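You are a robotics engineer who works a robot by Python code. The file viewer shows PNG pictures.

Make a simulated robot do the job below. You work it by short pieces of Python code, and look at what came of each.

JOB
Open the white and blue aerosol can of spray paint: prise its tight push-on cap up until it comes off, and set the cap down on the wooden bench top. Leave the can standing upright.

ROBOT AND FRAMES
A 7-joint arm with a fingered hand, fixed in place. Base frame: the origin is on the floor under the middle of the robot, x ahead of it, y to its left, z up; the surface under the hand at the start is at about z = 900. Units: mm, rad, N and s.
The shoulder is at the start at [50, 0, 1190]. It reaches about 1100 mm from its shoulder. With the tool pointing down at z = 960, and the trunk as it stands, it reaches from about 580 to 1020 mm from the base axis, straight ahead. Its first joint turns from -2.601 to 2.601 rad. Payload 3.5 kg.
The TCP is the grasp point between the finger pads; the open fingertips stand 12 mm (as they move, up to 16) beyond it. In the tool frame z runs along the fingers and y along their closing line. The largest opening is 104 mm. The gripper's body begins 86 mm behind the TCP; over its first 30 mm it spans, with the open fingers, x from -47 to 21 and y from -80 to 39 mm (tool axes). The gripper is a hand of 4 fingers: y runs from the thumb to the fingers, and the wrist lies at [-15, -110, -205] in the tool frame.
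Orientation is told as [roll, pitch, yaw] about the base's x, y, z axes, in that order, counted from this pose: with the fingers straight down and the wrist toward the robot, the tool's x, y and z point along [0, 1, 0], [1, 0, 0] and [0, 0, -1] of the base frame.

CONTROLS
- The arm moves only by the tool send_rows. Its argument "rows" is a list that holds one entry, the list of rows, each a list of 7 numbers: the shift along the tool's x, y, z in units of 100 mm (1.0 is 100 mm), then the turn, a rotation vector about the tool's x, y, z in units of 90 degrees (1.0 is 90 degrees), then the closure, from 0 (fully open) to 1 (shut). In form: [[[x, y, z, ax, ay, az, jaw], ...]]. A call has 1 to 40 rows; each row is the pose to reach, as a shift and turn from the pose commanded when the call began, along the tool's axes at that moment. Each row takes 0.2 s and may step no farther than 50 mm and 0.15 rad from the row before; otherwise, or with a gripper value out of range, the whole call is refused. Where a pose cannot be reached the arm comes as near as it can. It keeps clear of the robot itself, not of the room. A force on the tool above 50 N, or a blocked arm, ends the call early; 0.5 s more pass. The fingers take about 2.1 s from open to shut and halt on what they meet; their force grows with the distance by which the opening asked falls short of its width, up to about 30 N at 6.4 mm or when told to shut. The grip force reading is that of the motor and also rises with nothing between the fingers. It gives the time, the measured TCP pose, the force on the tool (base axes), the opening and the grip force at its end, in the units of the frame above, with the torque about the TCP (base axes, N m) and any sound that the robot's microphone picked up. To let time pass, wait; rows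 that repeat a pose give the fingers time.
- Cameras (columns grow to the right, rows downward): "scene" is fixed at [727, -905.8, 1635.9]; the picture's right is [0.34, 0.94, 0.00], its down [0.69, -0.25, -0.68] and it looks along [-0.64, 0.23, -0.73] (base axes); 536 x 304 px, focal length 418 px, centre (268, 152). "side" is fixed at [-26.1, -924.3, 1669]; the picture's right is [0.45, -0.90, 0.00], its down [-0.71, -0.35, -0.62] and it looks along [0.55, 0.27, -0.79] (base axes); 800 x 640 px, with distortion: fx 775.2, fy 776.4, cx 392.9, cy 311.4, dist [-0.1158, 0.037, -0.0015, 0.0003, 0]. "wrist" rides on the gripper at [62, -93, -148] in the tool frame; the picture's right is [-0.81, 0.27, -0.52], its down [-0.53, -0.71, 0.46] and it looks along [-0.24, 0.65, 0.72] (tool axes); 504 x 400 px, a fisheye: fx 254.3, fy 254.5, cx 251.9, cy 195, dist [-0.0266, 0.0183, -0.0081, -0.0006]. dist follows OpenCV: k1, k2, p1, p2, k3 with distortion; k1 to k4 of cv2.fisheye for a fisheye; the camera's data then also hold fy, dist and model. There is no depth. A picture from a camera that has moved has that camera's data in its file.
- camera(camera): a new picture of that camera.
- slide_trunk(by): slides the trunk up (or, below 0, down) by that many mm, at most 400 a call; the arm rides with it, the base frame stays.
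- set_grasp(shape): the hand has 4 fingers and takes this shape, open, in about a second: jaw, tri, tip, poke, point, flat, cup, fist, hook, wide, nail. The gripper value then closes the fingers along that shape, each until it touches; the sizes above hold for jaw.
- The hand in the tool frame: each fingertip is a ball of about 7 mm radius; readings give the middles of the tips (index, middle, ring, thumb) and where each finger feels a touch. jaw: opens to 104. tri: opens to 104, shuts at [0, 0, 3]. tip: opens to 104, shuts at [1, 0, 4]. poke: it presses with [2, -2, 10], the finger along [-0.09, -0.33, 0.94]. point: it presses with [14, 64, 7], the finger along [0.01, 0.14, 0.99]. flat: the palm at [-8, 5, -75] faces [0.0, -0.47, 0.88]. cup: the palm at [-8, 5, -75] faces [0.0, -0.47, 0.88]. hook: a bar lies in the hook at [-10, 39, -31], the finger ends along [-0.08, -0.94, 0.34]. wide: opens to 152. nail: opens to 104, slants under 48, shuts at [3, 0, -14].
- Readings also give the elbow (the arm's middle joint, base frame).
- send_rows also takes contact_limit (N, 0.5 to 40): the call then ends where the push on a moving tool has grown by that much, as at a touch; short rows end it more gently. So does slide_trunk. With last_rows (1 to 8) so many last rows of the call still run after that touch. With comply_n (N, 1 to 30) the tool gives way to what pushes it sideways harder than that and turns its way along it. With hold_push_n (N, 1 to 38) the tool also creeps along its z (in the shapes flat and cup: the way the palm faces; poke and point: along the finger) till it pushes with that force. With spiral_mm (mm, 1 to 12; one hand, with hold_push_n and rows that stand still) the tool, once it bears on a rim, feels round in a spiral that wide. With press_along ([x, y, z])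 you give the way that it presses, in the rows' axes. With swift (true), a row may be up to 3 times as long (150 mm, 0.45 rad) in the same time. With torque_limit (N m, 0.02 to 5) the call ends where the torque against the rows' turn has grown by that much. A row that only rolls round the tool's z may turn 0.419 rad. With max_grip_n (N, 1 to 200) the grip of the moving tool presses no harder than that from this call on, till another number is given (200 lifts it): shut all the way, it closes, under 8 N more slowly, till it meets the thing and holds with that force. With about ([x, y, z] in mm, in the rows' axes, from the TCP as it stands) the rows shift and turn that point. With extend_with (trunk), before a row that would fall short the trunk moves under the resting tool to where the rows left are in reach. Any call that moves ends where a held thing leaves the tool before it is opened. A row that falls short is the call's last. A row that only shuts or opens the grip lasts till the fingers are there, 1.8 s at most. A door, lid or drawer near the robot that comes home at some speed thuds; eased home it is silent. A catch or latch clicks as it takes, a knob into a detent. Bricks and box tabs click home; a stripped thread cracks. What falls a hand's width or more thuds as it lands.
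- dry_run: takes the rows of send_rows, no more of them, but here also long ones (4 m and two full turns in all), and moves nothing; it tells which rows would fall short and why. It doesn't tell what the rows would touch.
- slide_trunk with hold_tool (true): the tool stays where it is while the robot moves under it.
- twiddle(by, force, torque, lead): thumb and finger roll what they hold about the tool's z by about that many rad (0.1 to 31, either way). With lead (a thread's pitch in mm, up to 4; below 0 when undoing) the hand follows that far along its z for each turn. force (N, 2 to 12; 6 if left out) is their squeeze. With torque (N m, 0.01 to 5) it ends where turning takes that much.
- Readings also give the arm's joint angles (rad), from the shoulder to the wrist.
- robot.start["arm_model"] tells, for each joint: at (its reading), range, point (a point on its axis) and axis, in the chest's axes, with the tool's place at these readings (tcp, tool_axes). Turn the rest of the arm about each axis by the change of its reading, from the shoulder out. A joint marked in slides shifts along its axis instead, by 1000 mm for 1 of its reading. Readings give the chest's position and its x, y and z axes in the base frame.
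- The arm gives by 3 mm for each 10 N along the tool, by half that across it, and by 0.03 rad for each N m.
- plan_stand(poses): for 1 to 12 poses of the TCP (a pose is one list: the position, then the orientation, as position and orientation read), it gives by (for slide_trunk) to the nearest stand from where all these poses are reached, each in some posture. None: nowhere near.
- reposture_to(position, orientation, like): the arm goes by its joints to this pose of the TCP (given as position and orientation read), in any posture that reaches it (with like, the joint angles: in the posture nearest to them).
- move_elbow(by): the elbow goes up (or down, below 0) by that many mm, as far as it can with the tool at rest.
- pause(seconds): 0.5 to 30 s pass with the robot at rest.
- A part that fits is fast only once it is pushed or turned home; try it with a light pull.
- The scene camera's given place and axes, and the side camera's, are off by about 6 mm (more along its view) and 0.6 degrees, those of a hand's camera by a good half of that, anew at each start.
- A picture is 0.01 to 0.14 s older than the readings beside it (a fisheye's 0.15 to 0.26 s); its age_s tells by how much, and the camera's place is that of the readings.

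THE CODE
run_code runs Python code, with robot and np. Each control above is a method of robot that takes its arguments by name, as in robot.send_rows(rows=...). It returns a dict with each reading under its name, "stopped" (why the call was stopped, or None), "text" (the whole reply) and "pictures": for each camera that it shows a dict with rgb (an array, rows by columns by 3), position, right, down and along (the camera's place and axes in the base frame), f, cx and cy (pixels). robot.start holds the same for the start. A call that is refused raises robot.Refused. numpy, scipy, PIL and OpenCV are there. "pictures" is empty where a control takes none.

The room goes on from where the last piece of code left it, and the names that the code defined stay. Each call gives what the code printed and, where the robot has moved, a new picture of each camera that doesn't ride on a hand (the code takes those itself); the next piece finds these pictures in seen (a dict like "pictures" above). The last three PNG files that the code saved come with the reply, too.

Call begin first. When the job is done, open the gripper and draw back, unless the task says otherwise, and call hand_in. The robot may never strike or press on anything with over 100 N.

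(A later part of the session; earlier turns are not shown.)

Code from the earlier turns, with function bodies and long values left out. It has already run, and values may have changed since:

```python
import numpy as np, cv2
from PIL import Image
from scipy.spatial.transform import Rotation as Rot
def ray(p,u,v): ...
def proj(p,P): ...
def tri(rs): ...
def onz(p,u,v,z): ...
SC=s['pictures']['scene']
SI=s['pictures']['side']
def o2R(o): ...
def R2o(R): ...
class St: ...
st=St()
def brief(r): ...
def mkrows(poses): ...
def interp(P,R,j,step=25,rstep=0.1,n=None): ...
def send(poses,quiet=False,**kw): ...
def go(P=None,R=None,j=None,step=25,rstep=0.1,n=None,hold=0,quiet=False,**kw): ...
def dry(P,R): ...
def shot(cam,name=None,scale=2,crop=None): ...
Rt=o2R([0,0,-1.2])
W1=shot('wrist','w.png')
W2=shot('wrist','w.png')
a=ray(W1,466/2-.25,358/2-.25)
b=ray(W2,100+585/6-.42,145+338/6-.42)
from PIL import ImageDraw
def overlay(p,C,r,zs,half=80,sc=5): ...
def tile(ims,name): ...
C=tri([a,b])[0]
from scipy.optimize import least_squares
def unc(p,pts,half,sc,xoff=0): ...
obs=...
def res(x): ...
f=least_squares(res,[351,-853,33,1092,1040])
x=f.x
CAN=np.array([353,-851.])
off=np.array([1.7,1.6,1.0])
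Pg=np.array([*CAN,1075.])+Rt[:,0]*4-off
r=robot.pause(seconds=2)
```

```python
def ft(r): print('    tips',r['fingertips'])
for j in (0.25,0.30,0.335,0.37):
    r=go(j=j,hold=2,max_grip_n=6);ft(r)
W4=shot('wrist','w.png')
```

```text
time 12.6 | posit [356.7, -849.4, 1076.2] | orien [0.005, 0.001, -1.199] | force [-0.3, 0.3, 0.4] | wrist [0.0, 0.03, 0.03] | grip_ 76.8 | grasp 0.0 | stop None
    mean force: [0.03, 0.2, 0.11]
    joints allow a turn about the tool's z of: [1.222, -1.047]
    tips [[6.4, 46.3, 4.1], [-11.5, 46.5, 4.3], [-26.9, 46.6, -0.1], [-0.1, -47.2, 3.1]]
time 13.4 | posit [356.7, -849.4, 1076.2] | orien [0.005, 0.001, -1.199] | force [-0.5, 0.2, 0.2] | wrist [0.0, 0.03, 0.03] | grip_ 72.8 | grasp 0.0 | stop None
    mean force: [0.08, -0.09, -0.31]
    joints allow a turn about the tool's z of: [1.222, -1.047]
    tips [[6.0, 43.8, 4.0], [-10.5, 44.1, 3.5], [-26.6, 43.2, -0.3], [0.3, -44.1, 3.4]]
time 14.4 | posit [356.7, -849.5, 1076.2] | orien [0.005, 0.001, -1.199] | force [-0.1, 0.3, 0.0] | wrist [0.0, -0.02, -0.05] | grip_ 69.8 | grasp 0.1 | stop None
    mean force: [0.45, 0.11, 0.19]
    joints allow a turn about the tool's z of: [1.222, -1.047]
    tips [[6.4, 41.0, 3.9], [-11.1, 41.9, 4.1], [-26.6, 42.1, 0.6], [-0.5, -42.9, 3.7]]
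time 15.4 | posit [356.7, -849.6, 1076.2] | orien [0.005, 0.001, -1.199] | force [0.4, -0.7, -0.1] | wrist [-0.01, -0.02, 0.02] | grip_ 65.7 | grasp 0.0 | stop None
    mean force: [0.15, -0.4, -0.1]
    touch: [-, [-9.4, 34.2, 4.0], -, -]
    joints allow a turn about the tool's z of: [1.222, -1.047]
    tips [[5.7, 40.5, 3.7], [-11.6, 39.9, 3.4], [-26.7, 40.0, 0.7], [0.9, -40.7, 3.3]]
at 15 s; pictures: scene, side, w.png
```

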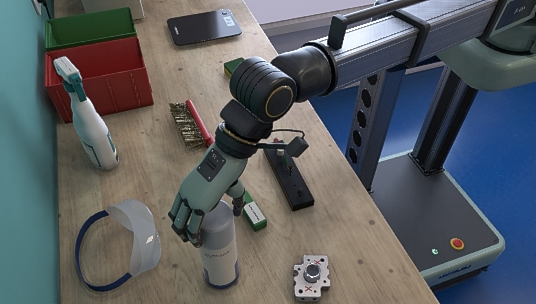

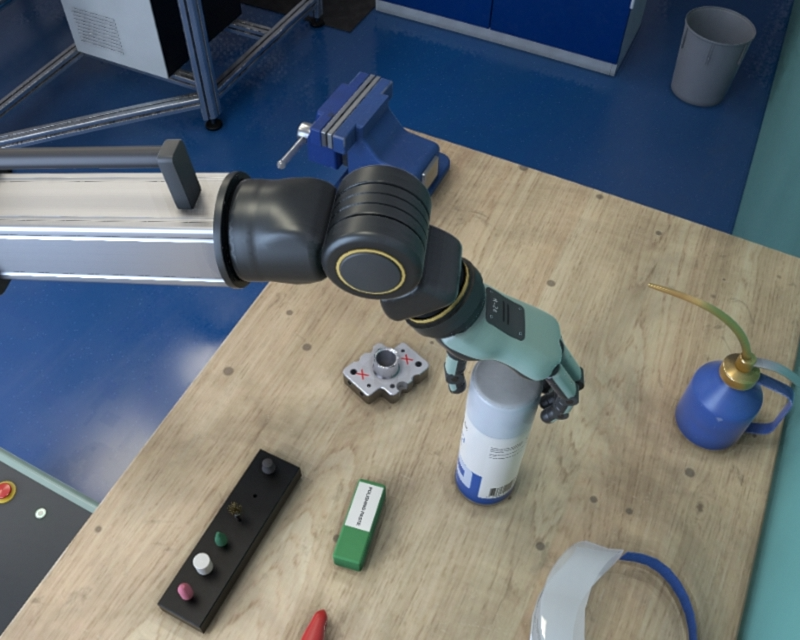

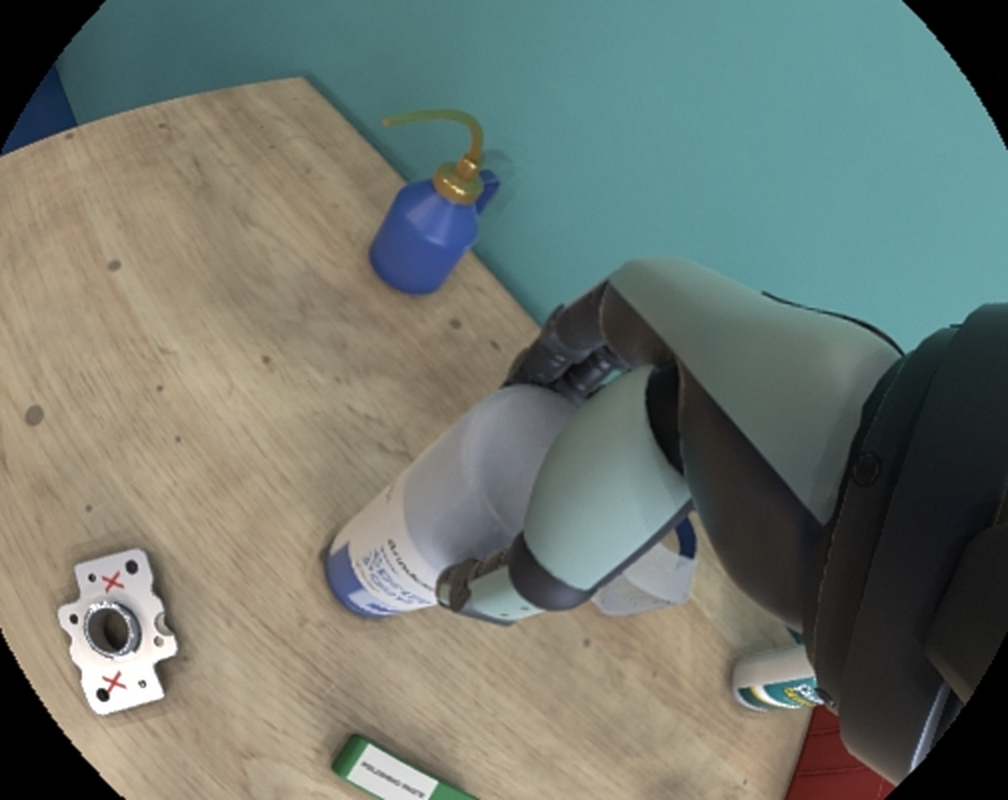

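```python
r=go(j=0.45,hold=4,max_grip_n=6);ft(r)
r=go(j=1.0,hold=4,max_grip_n=25);ft(r)
P0=st.p.copy()
for dz in (2,4,7,11):
    r=go(P0+[0,0,dz],hold=5)
W5=shot('wrist','w.png')
```

```text
time 17.0 | posit [356.8, -849.7, 1076.1] | orien [0.005, -0.001, -1.199] | force [1.2, -1.6, 0.0] | wrist [-0.07, -0.03, 0.01] | grip_ 58.4 | grasp 6.4 | stop None
    mean force: [0.44, -0.82, -0.05]
    touch: [[4.7, 32.0, 3.6], [-9.6, 32.9, 4.0], [-24.1, 27.7, 0.0], [-0.7, -31.0, 2.9]]
    joints allow a turn about the tool's z of: [1.222, -1.047]
    tips [[5.7, 37.0, 3.8], [-11.2, 38.0, 3.8], [-26.8, 33.1, 0.1], [-0.1, -37.0, 3.2]]
time 18.4 | posit [356.7, -849.6, 1076.1] | orien [0.005, 0.001, -1.199] | force [-0.1, -0.1, -0.1] | wrist [0.06, 0.0, -0.02] | grip_ 52.1 | grasp 24.9 | stop None
    mean force: [0.27, -0.79, -0.18]
    touch: [[5.2, 31.2, 4.7], [-10.3, 32.8, 3.8], [-24.9, 27.5, 1.1], [0.0, -30.9, 3.2]]
    joints allow a turn about the tool's z of: [1.222, -1.047]
    tips [[6.1, 34.9, 4.0], [-11.2, 38.0, 3.8], [-28.4, 32.4, 0.2], [0.3, -34.9, 2.9]]
time 19.7 | posit [356.2, -849.5, 1074.9] | orien [0.005, 0.003, -1.199] | force [-0.2, 0.0, -3.4] | wrist [0.03, -0.02, 0.0] | grip_ 51.9 | grasp 25.1 | stop None
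    mean force: [-0.22, 0.05, -3.8]
    touch: [[6.5, 30.8, 4.0], [-10.5, 32.9, 4.3], [-25.9, 27.2, 0.0], [0.9, -31.3, 3.0]]
    joints allow a turn about the tool's z of: [1.222, -0.873]
time 21.0 | posit [357.8, -849.8, 1076.8] | orien [0.005, 0.001, -1.199] | force [0.2, 0.6, -4.1] | wrist [0.0, -0.03, 0.04] | grip_ 51.8 | grasp 24.9 | stop None
    mean force: [-0.16, 0.21, -3.87]
    touch: [[6.1, 30.3, 4.2], [-9.7, 32.6, 4.0], [-24.3, 28.9, 1.4], [-0.6, -31.4, 3.3]]
    joints allow a turn about the tool's z of: [1.222, -0.873]
time 23.0 | posit [356.4, -850.7, 1081.8] | orien [0.005, 0.001, -1.199] | force [0.4, 0.7, -3.8] | wrist [0.02, -0.04, 0.03] | grip_ 51.8 | grasp 24.9 | stop None
    mean force: [-0.18, -0.05, -4.3]
    touch: [[5.9, 31.3, 3.4], [-10.5, 33.2, 4.1], [-25.2, 27.8, 1.1], [-1.1, -31.1, 2.6]]
    joints allow a turn about the tool's z of: [1.222, -0.873]
time 24.2 | posit [357.9, -850.6, 1087.2] | orien [0.005, 0.001, -1.199] | force [-1.4, -0.8, -3.0] | wrist [0.01, -0.03, 0.03] | grip_ 51.9 | grasp 24.6 | stop None
    mean force: [0.08, -0.14, -4.08]
    touch: [[5.3, 30.8, 3.7], [-9.8, 32.6, 4.1], [-25.0, 28.7, 1.1], [-0.4, -31.0, 2.8]]
    joints allow a turn about the tool's z of: [1.222, -0.873]
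at 24 s; pictures: scene, side, w.png
```

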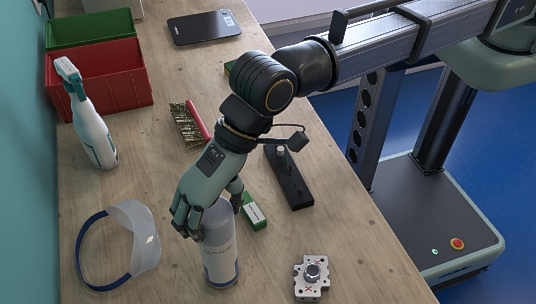

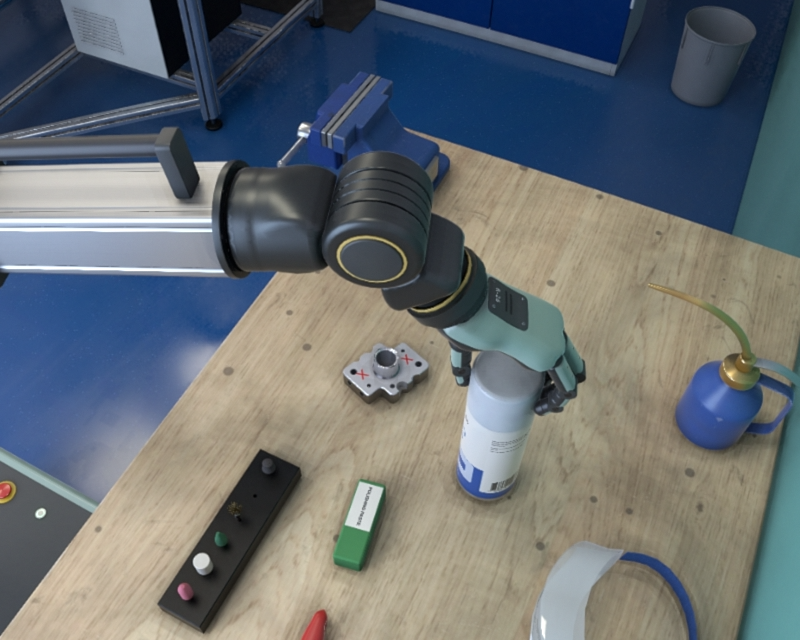

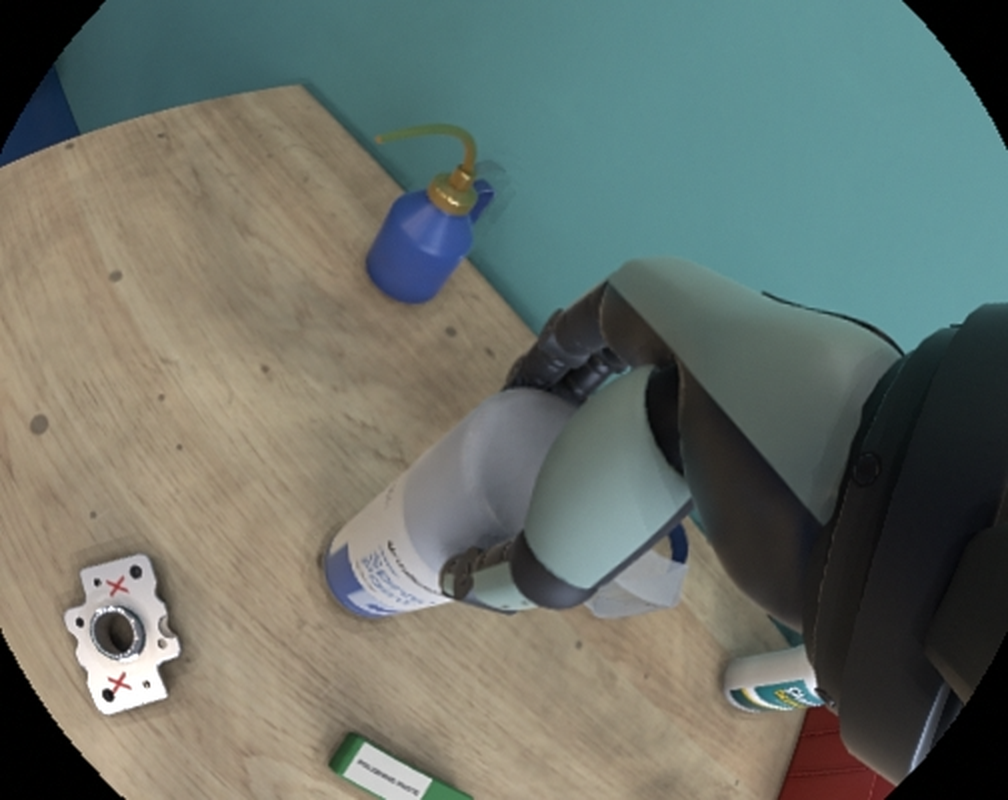

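```python
import re
def mf(r):
    m=re.search(r'mean force: (\[.*?\])',r['text']); return np.array(eval(m.group(1))) if m else np.array(r['force'])
def line(r,tag=''):
    F=mf(r); T=np.array(r['wrist_torque'])
    extra=[l for l in r['text'].split('\n') if re.search('sound|heard|click|thud|pop|snap|micro',l)]
    print(tag,'p',r['position'],'o',r['orientation'],'F(t)',np.round(Rt.T@F*[1,1,-1],1),'T(t)',np.round(Rt.T@T,2),'w',r['grip_width'],'g',r['grasp_force'],r['stopped'] or '',extra or '')
    return F
for dz in (6,3,1,0,-1,-2,-3,-4):
    r=go(P0+[0,0,dz],hold=4,quiet=True,max_grip_n=200); F=line(r,dz)
    if F[2]>2: break
print(r['text'])
```

```text
6 p [357.1, -849.8, 1080.7] o [0.005, 0.001, -1.199] F(t) [ 0.4  0.  -4.3] T(t) [-0.01  0.01  0.01] w 49.6 g 30.0  
3 p [355.9, -850.7, 1078.4] o [0.005, 0.001, -1.199] F(t) [ 0.1  0.1 -4.5] T(t) [ 0.01 -0.03 -0.02] w 49.6 g 30.0  
1 p [355.7, -850.1, 1076.8] o [0.005, 0.001, -1.199] F(t) [ 0.1  0.1 -4.5] T(t) [0.02 0.02 0.01] w 49.6 g 29.9  
0 p [356.5, -850.3, 1075.7] o [0.005, 0.001, -1.199] F(t) [-0.1 -0.1 -4. ] T(t) [0.02 0.02 0.02] w 49.6 g 29.7  
-1 p [356.2, -849.9, 1075.4] o [0.005, 0.001, -1.199] F(t) [ 0.1  0.3 -3.1] T(t) [-0.04  0.03 -0.02] w 49.6 g 29.6  
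-2 p [356.0, -849.9, 1075.2] o [0.005, 0.001, -1.199] F(t) [ 0.6  0.3 -0.3] T(t) [-0.01  0.04  0.02] w 49.6 g 30.4  
-3 p [356.6, -849.6, 1074.5] o [0.005, 0.001, -1.199] F(t) [0.9 0.8 1.9] T(t) [0.02 0.02 0.01] w 49.6 g 29.8  
-4 p [356.6, -849.4, 1074.4] o [0.005, -0.001, -1.199] F(t) [1.2 1.3 4.4] T(t) [ 0.01 -0.04 -0.05] w 49.6 g 29.8  
time: 33.0
position: [356.6, -849.4, 1074.4]
orientation: [0.005, -0.001, -1.199]
force: [1.2, -0.5, 4.0]
mean force: [1.56, -0.76, 4.37]
wrist_torque: [0.0, 0.04, 0.05]
grip_width: 49.6
grasp_force: 29.8
shape: jaw
fingertips: [[4.7, 35.6, 4.2], [-11.3, 37.4, 4.3], [-27.1, 32.2, 0.2], [0.4, -34.9, 3.2]]
touch: [[5.1, 32.8, 4.2], [-10.0, 33.0, 4.2], [-25.2, 28.0, -0.5], [-1.3, -31.2, 3.4]]
joint angles: [1.246, 1.684, 0.218, 0.18, 0.037, -1.04, -0.056]
elbow: [274.7, -660.1, 1268.4]
joints allow a turn about the tool's z of: [1.222, -1.047]
trunk travel left (down, up): [-675.0, 35.0]
chest position: [-0.7, -0.3, 1188.7]
chest axes: [[1.0, 0.0, 0.0007], [0.0, 1.0, 0.0005], [-0.0007, -0.0005, 1.0]]
at 33 s; pictures: scene, side
```

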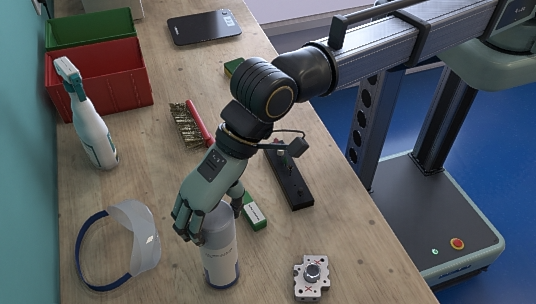

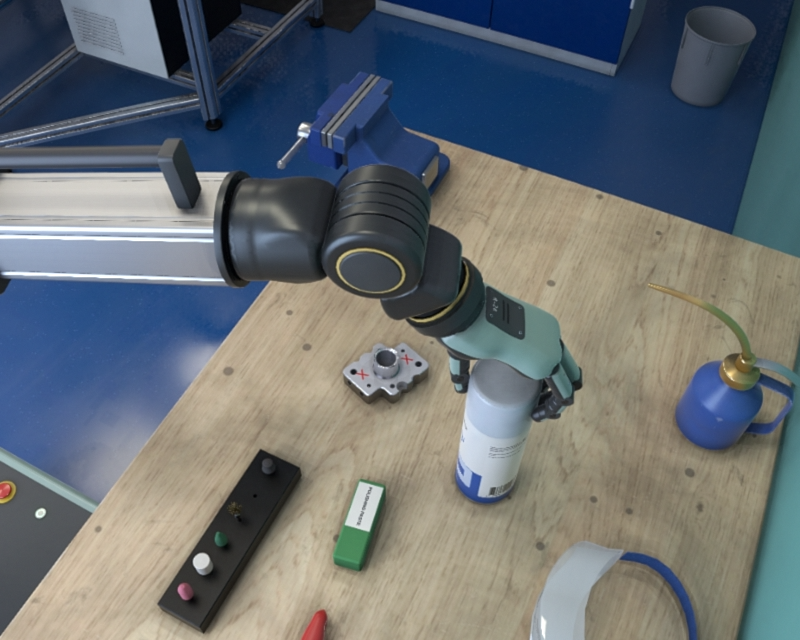

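```python
Pb=st.p.copy()
piv=np.array([-5,0,29.])
def tiltpose(th,dz=0,dy=0,Pb_=None,piv_=None):
    b=Pb if Pb_ is None else Pb_; pv=piv if piv_ is None else piv_
    R=Rt@Rot.from_rotvec([th,0,0]).as_matrix()
    return b+Rt@pv-R@pv+np.array([0,0,dz])+Rt[:,1]*dy,R
for th in (0.015,0.03,0.045,0.06,0.08):
    r=go(*tiltpose(th),hold=4,quiet=True); F=line(r,th)
    if r['stopped'] or F[2]>16 or F[2]<-1: break
print(r['text'])
W6=shot('wrist','w.png')
```

```text
0.015 p [357.4, -850.2, 1073.8] o [-0.002, 0.011, -1.198] F(t) [1.4 1.6 4.2] T(t) [-0.13 -0.02  0.  ] w 49.6 g 30.0  
0.03 p [357.4, -850.2, 1073.9] o [0.005, 0.02, -1.194] F(t) [1.2 1.8 3.8] T(t) [-0.28 -0.03 -0.06] w 49.9 g 30.1  
0.045 p [356.9, -850.4, 1073.9] o [0.002, 0.032, -1.196] F(t) [0.9 1.2 3.8] T(t) [-0.43 -0.05  0.  ] w 49.0 g 29.9  
0.06 p [357.2, -851.2, 1075.4] o [-0.002, 0.042, -1.197] F(t) [0.6 1.3 3.6] T(t) [-0.48 -0.01 -0.02] w 48.7 g 30.1  
0.08 p [357.1, -851.4, 1075.2] o [-0.003, 0.06, -1.198] F(t) [0.4 2.5 3.5] T(t) [-0.64 -0.02 -0.07] w 48.3 g 29.6  
time: 38.5
position: [357.1, -851.4, 1075.2]
orientation: [-0.003, 0.06, -1.198]
force: [1.8, -1.6, 3.8]
mean force: [1.24, -2.18, 3.52]
wrist_torque: [-0.6, -0.21, 0.07]
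grip_width: 48.3
grasp_force: 29.6
shape: jaw
fingertips: [[5.8, 35.0, 3.6], [-11.0, 37.2, 4.3], [-26.6, 31.8, 0.1], [-0.6, -36.1, 2.9]]
touch: [[4.6, 30.7, 3.8], [-9.8, 33.2, 4.6], [-25.0, 27.8, 0.3], [-1.0, -31.0, 2.8]]
joint angles: [1.244, 1.691, 0.227, 0.188, 0.024, -1.105, -0.054]
elbow: [277.3, -670.3, 1274.6]
joints allow a turn about the tool's z of: [1.047, -0.873]
trunk travel left (down, up): [-675.0, 35.0]
chest position: [-0.7, -0.5, 1188.7]
chest axes: [[1.0, 0.0, 0.0008], [0.0, 1.0, 0.0007], [-0.0008, -0.0007, 1.0]]
at 39 s; pictures: scene, side, w.png
```

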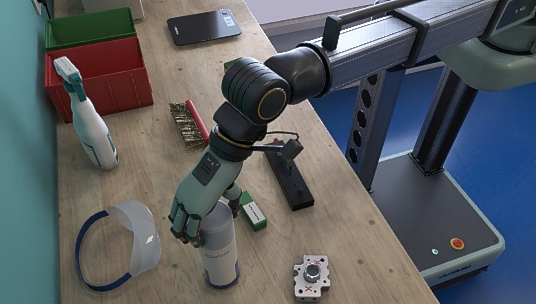

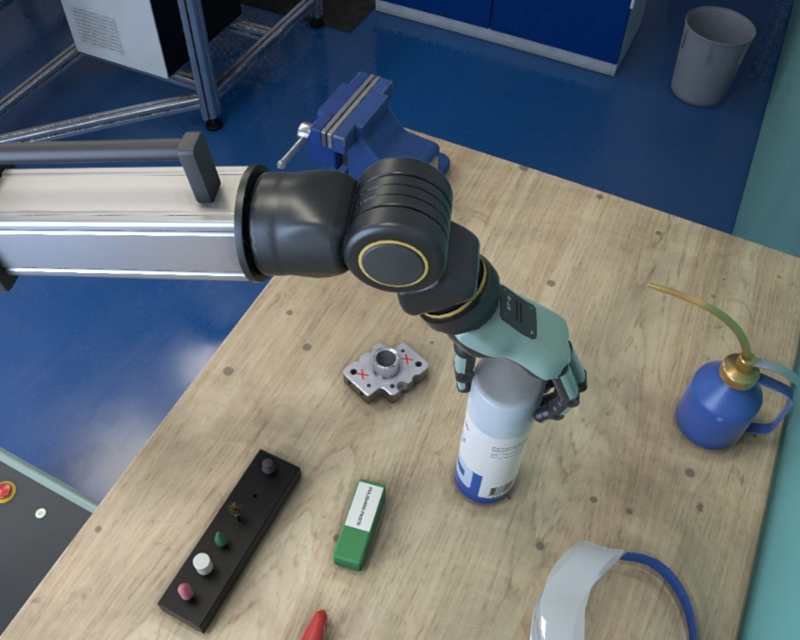

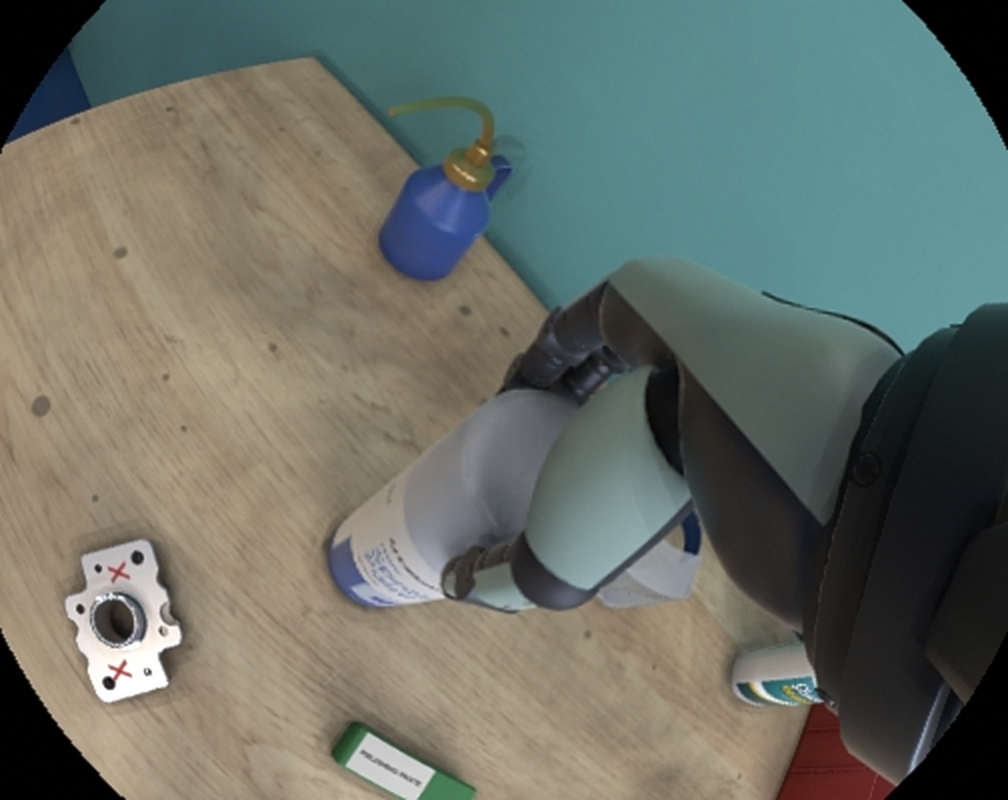

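```python
Tprev=0.64
for th in (0.10,0.12,0.14,0.16):
    r=go(*tiltpose(th,dz=-0.5),hold=4,quiet=True); F=line(r,th)
    T=-(Rt.T@np.array(r['wrist_torque']))[0]
    if r['stopped'] or F[2]>16 or F[2]<-1 or T<Tprev-0.15: break
    Tprev=T
print(r['text'])
W7=shot('wrist','w.png')
q=shot('side','si.png',4,(400,320,620,540))
```

```text
0.1 p [358.0, -855.3, 1074.6] o [-0.003, 0.074, -1.202] F(t) [0.7 2.6 5.5] T(t) [-0.73  0.01 -0.08] w 48.3 g 30.3  
0.12 p [356.7, -854.0, 1075.4] o [-0.002, 0.086, -1.199] F(t) [0.3 3.1 5.1] T(t) [-0.86 -0.01 -0.06] w 48.7 g 29.3  
0.14 p [356.8, -856.0, 1075.1] o [-0.004, 0.104, -1.199] F(t) [0.8 3.7 6.5] T(t) [-0.94 -0.06 -0.07] w 48.7 g 30.1  
0.16 p [359.2, -855.6, 1075.7] o [-0.004, 0.124, -1.196] F(t) [0.4 4.6 6.9] T(t) [-0.99 -0.06 -0.04] w 48.5 g 29.9  
time: 42.9
position: [359.2, -855.6, 1075.7]
orientation: [-0.004, 0.124, -1.196]
force: [2.3, -4.4, 6.6]
mean force: [1.99, -4.14, 6.93]
wrist_torque: [-0.95, -0.3, 0.04]
grip_width: 48.5
grasp_force: 29.9
shape: jaw
fingertips: [[5.3, 34.9, 2.6], [-11.0, 37.2, 4.3], [-26.6, 31.8, 0.1], [-0.4, -36.0, 2.9]]
touch: [[5.1, 30.5, 4.1], [-10.4, 33.3, 3.8], [-25.7, 26.6, -0.4], [-0.4, -31.2, 2.8]]
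joint angles: [1.244, 1.696, 0.236, 0.197, 0.021, -1.175, -0.051]
elbow: [286.3, -688.0, 1281.8]
joints allow a turn about the tool's z of: [0.873, -0.524]
trunk travel left (down, up): [-675.0, 35.0]
chest position: [-0.8, -0.4, 1188.7]
chest axes: [[1.0, 0.0, 0.0008], [0.0, 1.0, 0.0005], [-0.0008, -0.0005, 1.0]]
at 43 s; pictures: scene, side, w.png, si.png
```

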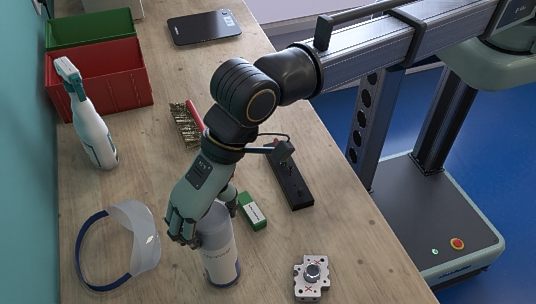

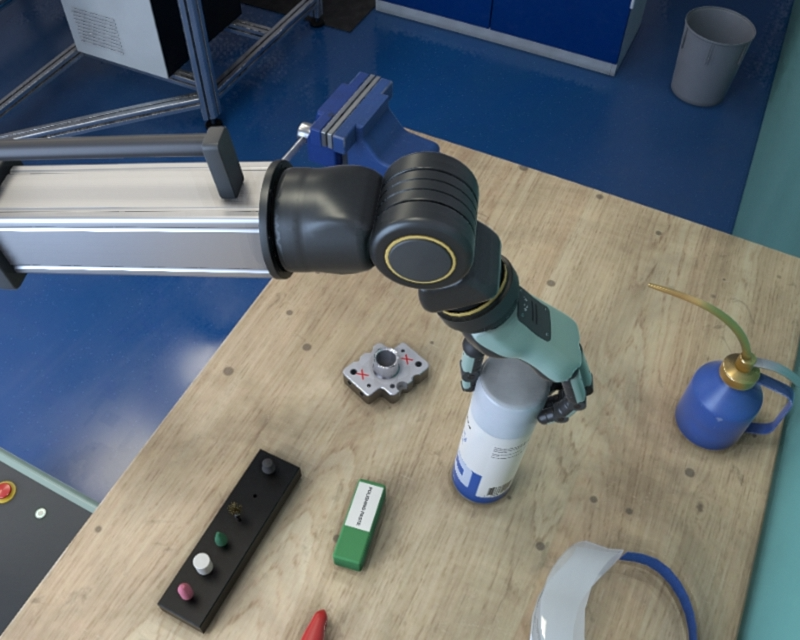

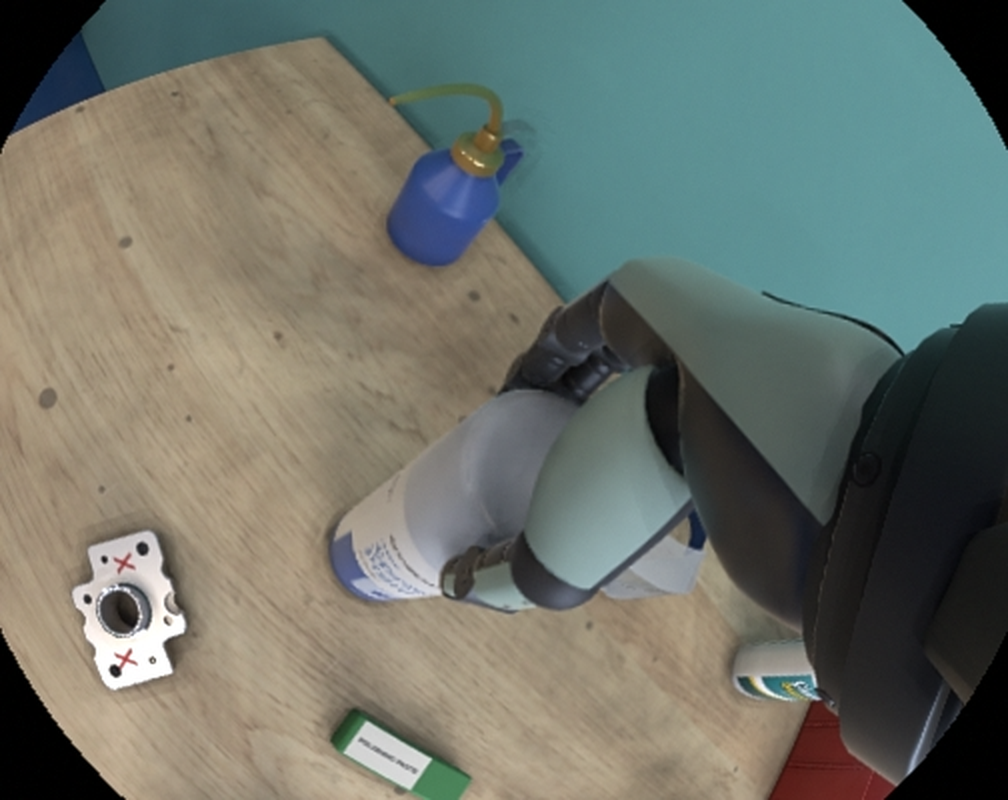

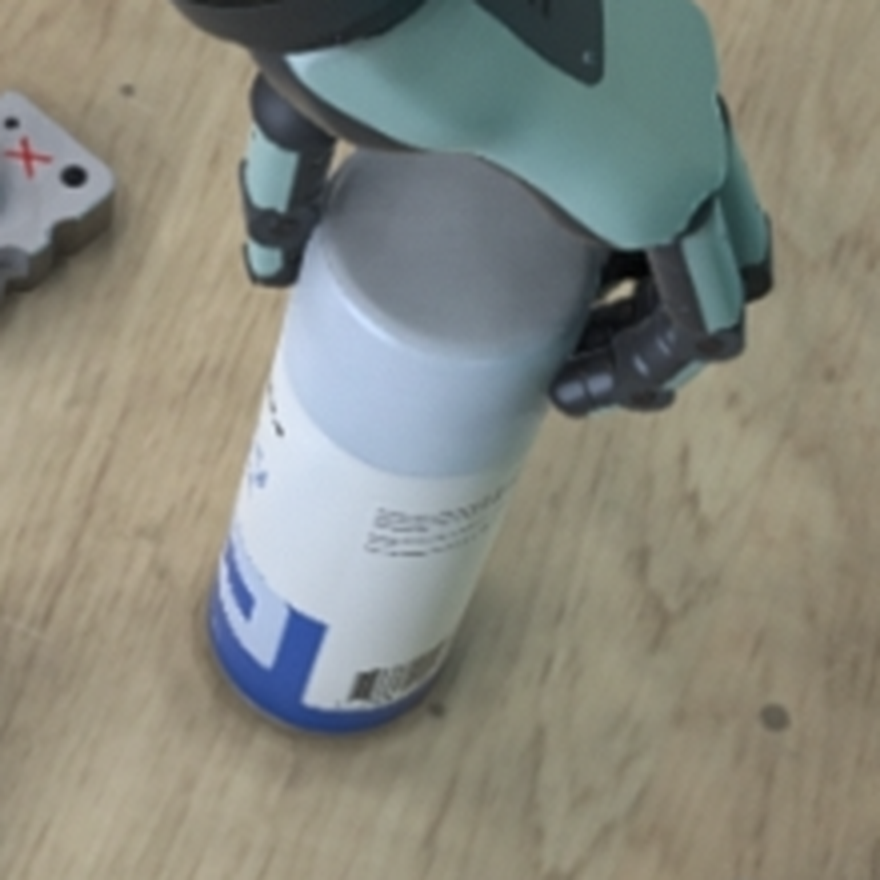

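```python
for th in (0.13,0.10,0.07,0.04,0.0):
    r=go(*tiltpose(th,dz=0.5 if th>0.08 else 2.5),hold=4,quiet=True); F=line(r,th)
r=go(*tiltpose(0,dz=8),hold=4,quiet=True); F=line(r,th)
print(r['text'])
W8=shot('wrist')
def cr(p,b=(140,170,320,330),sc=4): return Image.fromarray(p['rgb']).crop(b).resize(((b[2]-b[0])*sc,(b[3]-b[1])*sc),Image.LANCZOS)
tile([cr(W5,sc=3),cr(W7,sc=3),cr(W8,sc=3)],'w.png')
q=shot('side','si.png',4,(400,320,620,540))
```

```text
0.13 p [357.4, -855.5, 1074.1] o [0.0, 0.107, -1.197] F(t) [-0.2  2.5  4.8] T(t) [-0.71 -0.04 -0.02] w 48.4 g 29.7  
0.1 p [356.4, -853.2, 1074.8] o [0.0, 0.084, -1.196] F(t) [0.1 1.8 3.2] T(t) [-0.54 -0.03 -0.01] w 48.4 g 30.3  
0.07 p [356.8, -852.3, 1074.2] o [-0.001, 0.064, -1.194] F(t) [ 0.2  0.6 -0.2] T(t) [-0.28 -0.01 -0.04] w 48.8 g 30.1  
0.04 p [357.3, -850.7, 1075.0] o [-0.001, 0.041, -1.199] F(t) [ 0.2 -0.8 -0.4] T(t) [ 0.02  0.04 -0.03] w 48.5 g 29.5  
0.0 p [355.6, -850.7, 1073.3] o [0.002, 0.007, -1.2] F(t) [ 0.3 -0.1 -2.7] T(t) [ 0.08 -0.   -0.01] w 48.2 g 29.8  
0.0 p [356.3, -850.6, 1079.6] o [0.004, 0.006, -1.198] F(t) [-0.2 -0.  -3.6] T(t) [ 0.03  0.02 -0.03] w 48.2 g 29.9  
time: 49.6
position: [356.3, -850.6, 1079.6]
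orientation: [0.004, 0.006, -1.198]
force: [0.1, 0.0, -4.0]
mean force: [-0.15, -0.04, -3.55]
wrist_torque: [0.04, -0.01, 0.03]
grip_width: 48.2
grasp_force: 29.9
shape: jaw
fingertips: [[4.8, 35.5, 3.1], [-10.7, 37.6, 3.2], [-27.4, 30.8, 0.9], [1.1, -35.1, 2.9]]
touch: [[4.6, 32.4, 4.4], [-9.4, 32.9, 4.6], [-24.4, 29.2, -0.2], [0.0, -31.0, 2.8]]
joint angles: [1.246, 1.693, 0.218, 0.182, 0.035, -1.051, -0.054]
elbow: [272.7, -657.8, 1274.4]
joints allow a turn about the tool's z of: [1.222, -0.873]
trunk travel left (down, up): [-675.0, 35.0]
chest position: [-0.5, -1.0, 1188.6]
chest axes: [[1.0, 0.0, 0.0006], [0.0, 1.0, 0.0011], [-0.0006, -0.0011, 1.0]]
at 50 s; pictures: scene, side, w.png, si.png
```

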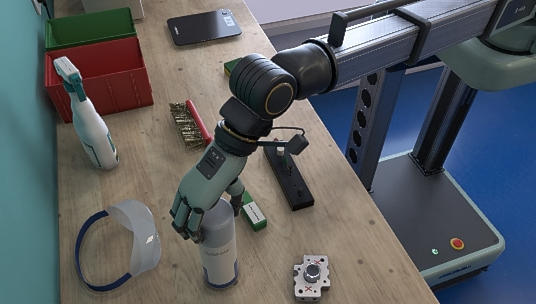

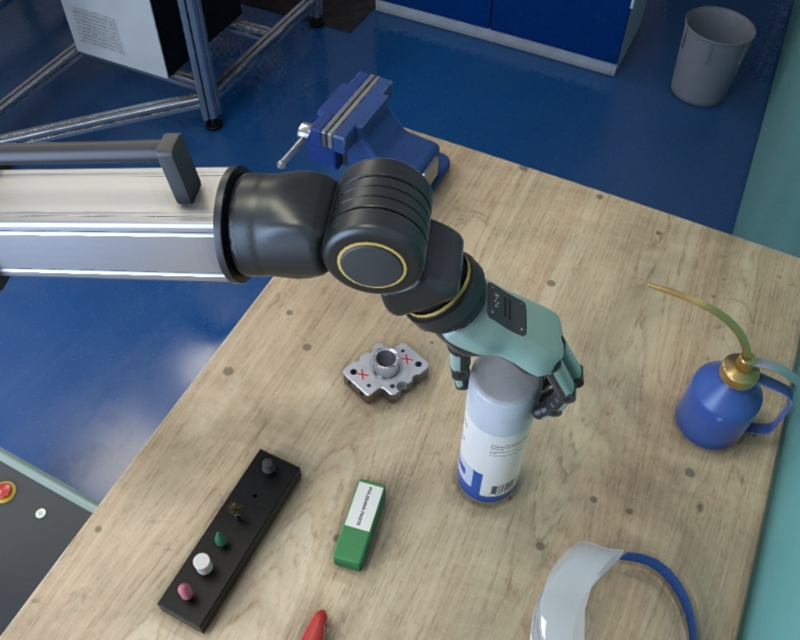

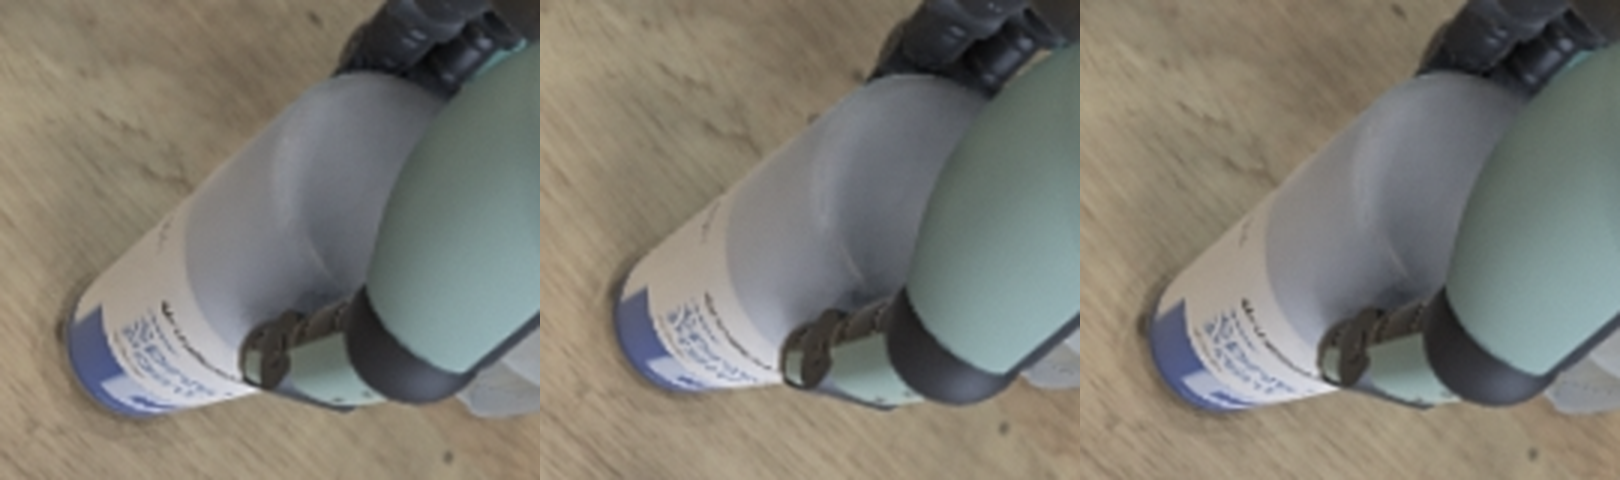

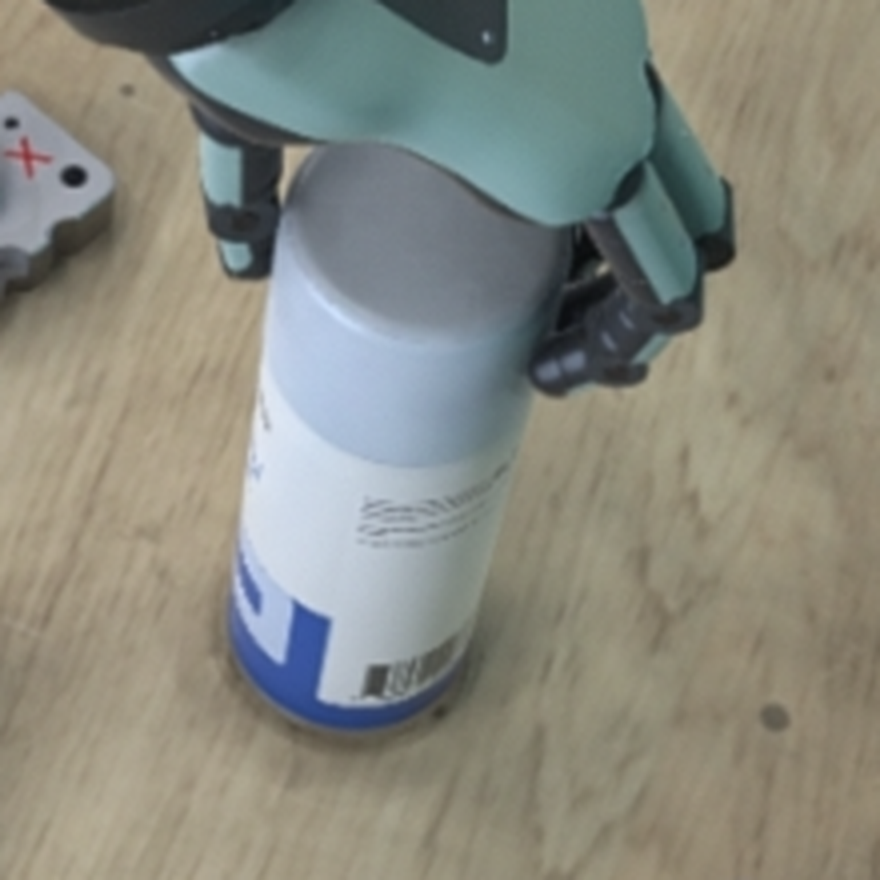

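```python
for dz in (3,0,-1.5):
    r=go(*tiltpose(0,dz=dz),hold=3,quiet=True); F=line(r,dz)
Tprev=0; dz=-2.5
for th in (0.03,0.06,0.09,0.12,0.14,0.16,0.18,0.20,0.22):
    r=go(*tiltpose(th,dz=dz,dy=-th*15),hold=3,quiet=True); F=line(r,(th,dz))
    T=-(Rt.T@np.array(r['wrist_torque']))[0]
    if r['stopped'] or F[2]>20 or F[2]<-1 or T<Tprev-0.15: break
    if F[2]<10: dz-=0.5
    Tprev=T
print(r['text'])
W9=shot('wrist')
tile([cr(W7),cr(W9)],'w.png')
q=shot('side','si.png',4,(400,320,620,540))
```

```text
3 p [355.9, -849.6, 1074.7] o [0.004, 0.006, -1.198] F(t) [ 0.3  0.1 -2.7] T(t) [0.06 0.03 0.02] w 48.2 g 30.0  
0 p [355.6, -849.2, 1073.7] o [0.002, 0.001, -1.198] F(t) [0.8 1.6 4.8] T(t) [ 0.01 -0.02  0.01] w 48.4 g 30.0  
-1.5 p [355.7, -849.3, 1073.5] o [0.002, 0.001, -1.198] F(t) [0.7 1.9 7. ] T(t) [-0.01 -0.   -0.02] w 48.4 g 30.5  
(0.03, -2.5) p [356.6, -849.3, 1073.7] o [0.0, 0.018, -1.198] F(t) [1.6 2.5 8.8] T(t) [-0.18 -0.03 -0.01] w 48.4 g 29.8  
(0.06, -3.0) p [357.1, -849.6, 1073.6] o [-0.004, 0.035, -1.193] F(t) [2.1 2.7 8.2] T(t) [-0.43 -0.07 -0.07] w 48.4 g 29.8  
(0.09, -3.5) p [356.0, -852.0, 1074.1] o [0.002, 0.058, -1.199] F(t) [1.5 2.9 8. ] T(t) [-0.8  -0.06 -0.1 ] w 48.4 g 30.2  
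(0.12, -4.0) p [357.4, -853.0, 1075.1] o [-0.001, 0.083, -1.195] F(t) [0.8 3.5 9.7] T(t) [-1.03 -0.03 -0.12] w 48.5 g 30.2  
(0.14, -4.5) p [357.6, -854.0, 1074.6] o [-0.001, 0.098, -1.198] F(t) [ 0.5  4.2 10.9] T(t) [-1.21 -0.03 -0.07] w 48.5 g 30.0  
(0.16, -4.5) p [357.4, -854.4, 1074.6] o [0.0, 0.109, -1.198] F(t) [ 0.3  5.3 11. ] T(t) [-1.32 -0.04 -0.03] w 48.5 g 30.2  
(0.18, -4.5) p [357.7, -855.4, 1075.2] o [-0.001, 0.124, -1.195] F(t) [ 0.6  5.9 10.8] T(t) [-1.44 -0.08 -0.04] w 48.9 g 29.6  
(0.2, -4.5) p [357.9, -855.3, 1075.3] o [-0.002, 0.146, -1.197] F(t) [-0.2  6.4 10.6] T(t) [-1.45 -0.13 -0.05] w 48.9 g 30.2  
(0.22, -4.5) p [359.1, -856.7, 1075.4] o [0.0, 0.167, -1.196] F(t) [ 0.2  6.3 10.9] T(t) [-1.5  -0.07 -0.04] w 48.9 g 30.0  
time: 60.7
position: [359.1, -856.7, 1075.4]
orientation: [0.0, 0.167, -1.196]
force: [1.4, -6.1, 9.6]
mean force: [2.44, -5.79, 10.91]
wrist_torque: [-1.42, -0.48, 0.04]
grip_width: 48.9
grasp_force: 30.0
shape: jaw
fingertips: [[5.7, 36.3, 4.1], [-11.3, 38.0, 3.5], [-27.4, 31.1, 0.3], [1.1, -34.8, 3.1]]
touch: [[5.4, 30.9, 3.8], [-9.8, 33.7, 3.8], [-25.3, 27.6, 0.4], [0.5, -30.9, 3.2]]
joint angles: [1.243, 1.696, 0.234, 0.208, 0.021, -1.218, -0.051]
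elbow: [286.4, -696.5, 1285.2]
joints allow a turn about the tool's z of: [0.698, -0.524]
trunk travel left (down, up): [-675.0, 35.0]
chest position: [-0.9, -0.2, 1188.7]
chest axes: [[1.0, 0.0, 0.0009], [0.0, 1.0, 0.0004], [-0.0009, -0.0004, 1.0]]
at 61 s; pictures: scene, side, w.png, si.png
```

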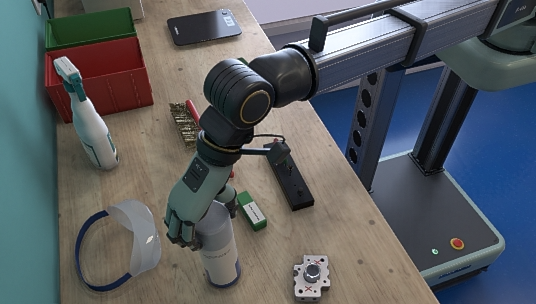

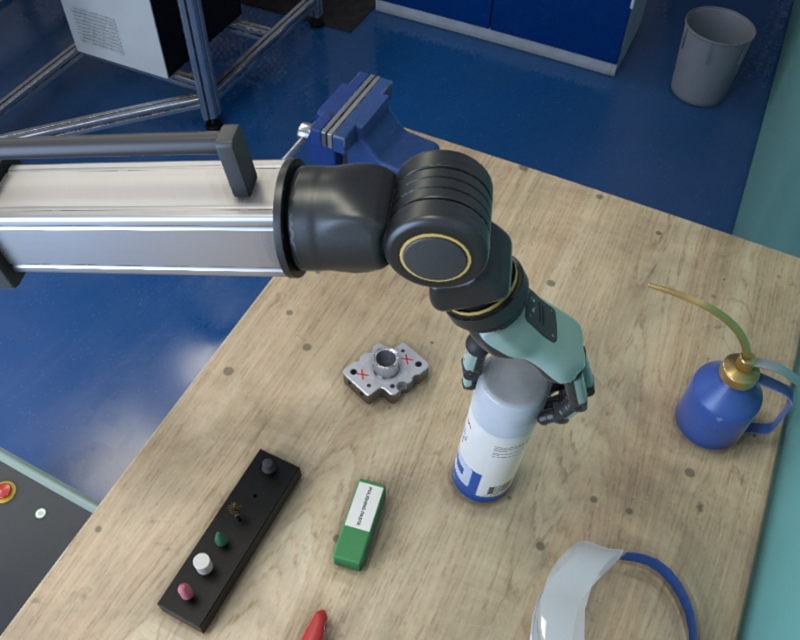

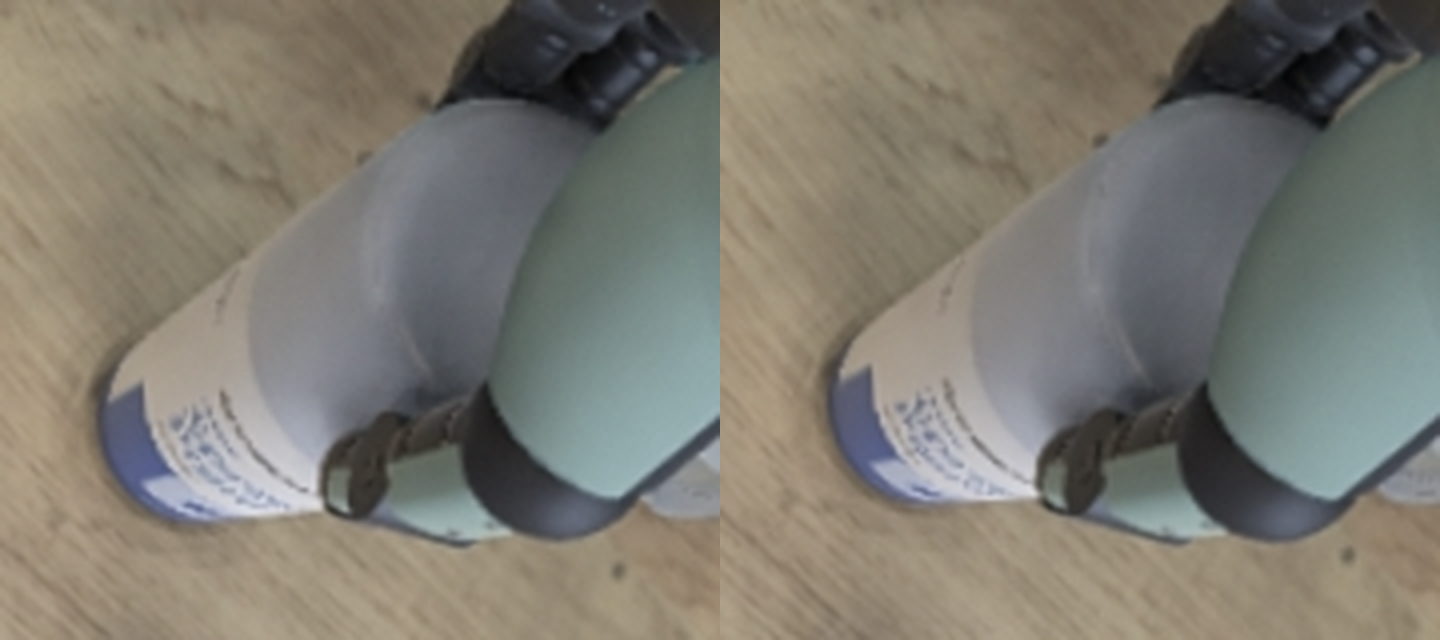

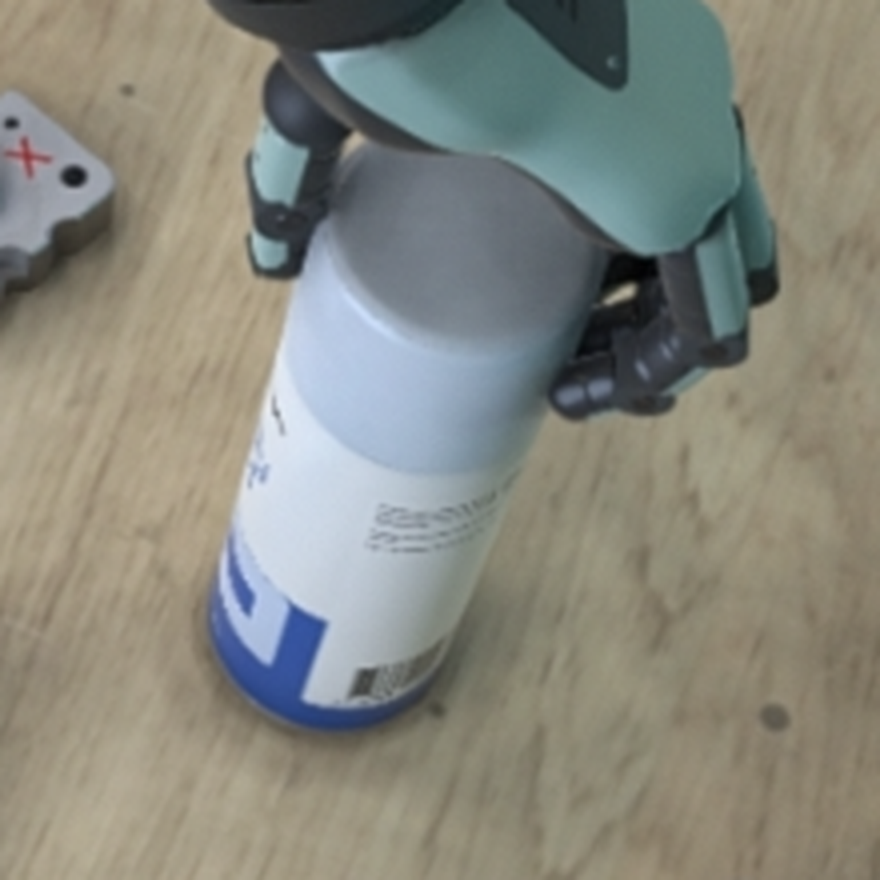

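```python
for th,dz in ((0.22,-6),(0.235,-7),(0.25,-8),(0.265,-8.5),(0.28,-9)):
    r=go(*tiltpose(th,dz=dz,dy=-th*18),hold=3,quiet=True); F=line(r,(th,dz))
    T=-(Rt.T@np.array(r['wrist_torque']))[0]
    if r['stopped'] or F[2]>24 or F[2]<-1 or T<Tprev-0.2: break
    Tprev=T
print(r['text'])
W10=shot('wrist')
tile([cr(W9),cr(W10)],'w.png')
q=shot('side','si.png',4,(400,320,620,540))
```

```text
(0.22, -6) p [357.7, -854.9, 1074.2] o [0.0, 0.166, -1.196] F(t) [ 0.1  6.3 13.7] T(t) [-1.51 -0.07 -0.01] w 48.9 g 29.5  
(0.235, -7) p [358.1, -854.8, 1073.7] o [-0.002, 0.178, -1.203] F(t) [ 0.   6.3 15.6] T(t) [-1.53 -0.14 -0.07] w 49.3 g 30.0  
(0.25, -8) p [359.2, -856.9, 1074.3] o [-0.003, 0.191, -1.201] F(t) [ 0.3  6.3 16.1] T(t) [-1.59 -0.1  -0.05] w 49.4 g 30.1  
(0.265, -8.5) p [359.8, -856.2, 1072.8] o [-0.002, 0.203, -1.195] F(t) [ 0.4  5.8 17.2] T(t) [-1.54 -0.09 -0.12] w 49.3 g 29.9  
(0.28, -9) p [359.7, -856.6, 1072.6] o [-0.003, 0.218, -1.197] F(t) [-0.3  6.2 18.2] T(t) [-1.74 -0.1  -0.13] w 50.0 g 30.0  
time: 65.2
position: [359.7, -856.6, 1072.6]
orientation: [-0.003, 0.218, -1.197]
force: [2.5, -6.8, 19.1]
mean force: [1.96, -5.84, 18.15]
wrist_torque: [-1.66, -0.54, 0.13]
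grip_width: 50.0
grasp_force: 30.0
shape: jaw
fingertips: [[5.7, 36.3, 4.1], [-12.6, 37.1, 1.8], [-27.7, 30.9, -1.0], [0.2, -35.8, 2.8]]
touch: [[5.2, 31.9, 4.1], [-11.1, 34.7, 2.0], [-25.4, 26.9, 0.1], [-0.1, -31.4, 2.1]]
joint angles: [1.241, 1.696, 0.234, 0.22, 0.016, -1.271, -0.047]
elbow: [292.9, -708.2, 1285.7]
joints allow a turn about the tool's z of: [0.524, -0.175]
trunk travel left (down, up): [-675.0, 35.0]
chest position: [-1.5, 0.3, 1190.5]
chest axes: [[1.0, 0.0, 0.0011], [0.0, 1.0, -0.0002], [-0.0011, 0.0002, 1.0]]
at 65 s; pictures: scene, side, w.png, si.png
```

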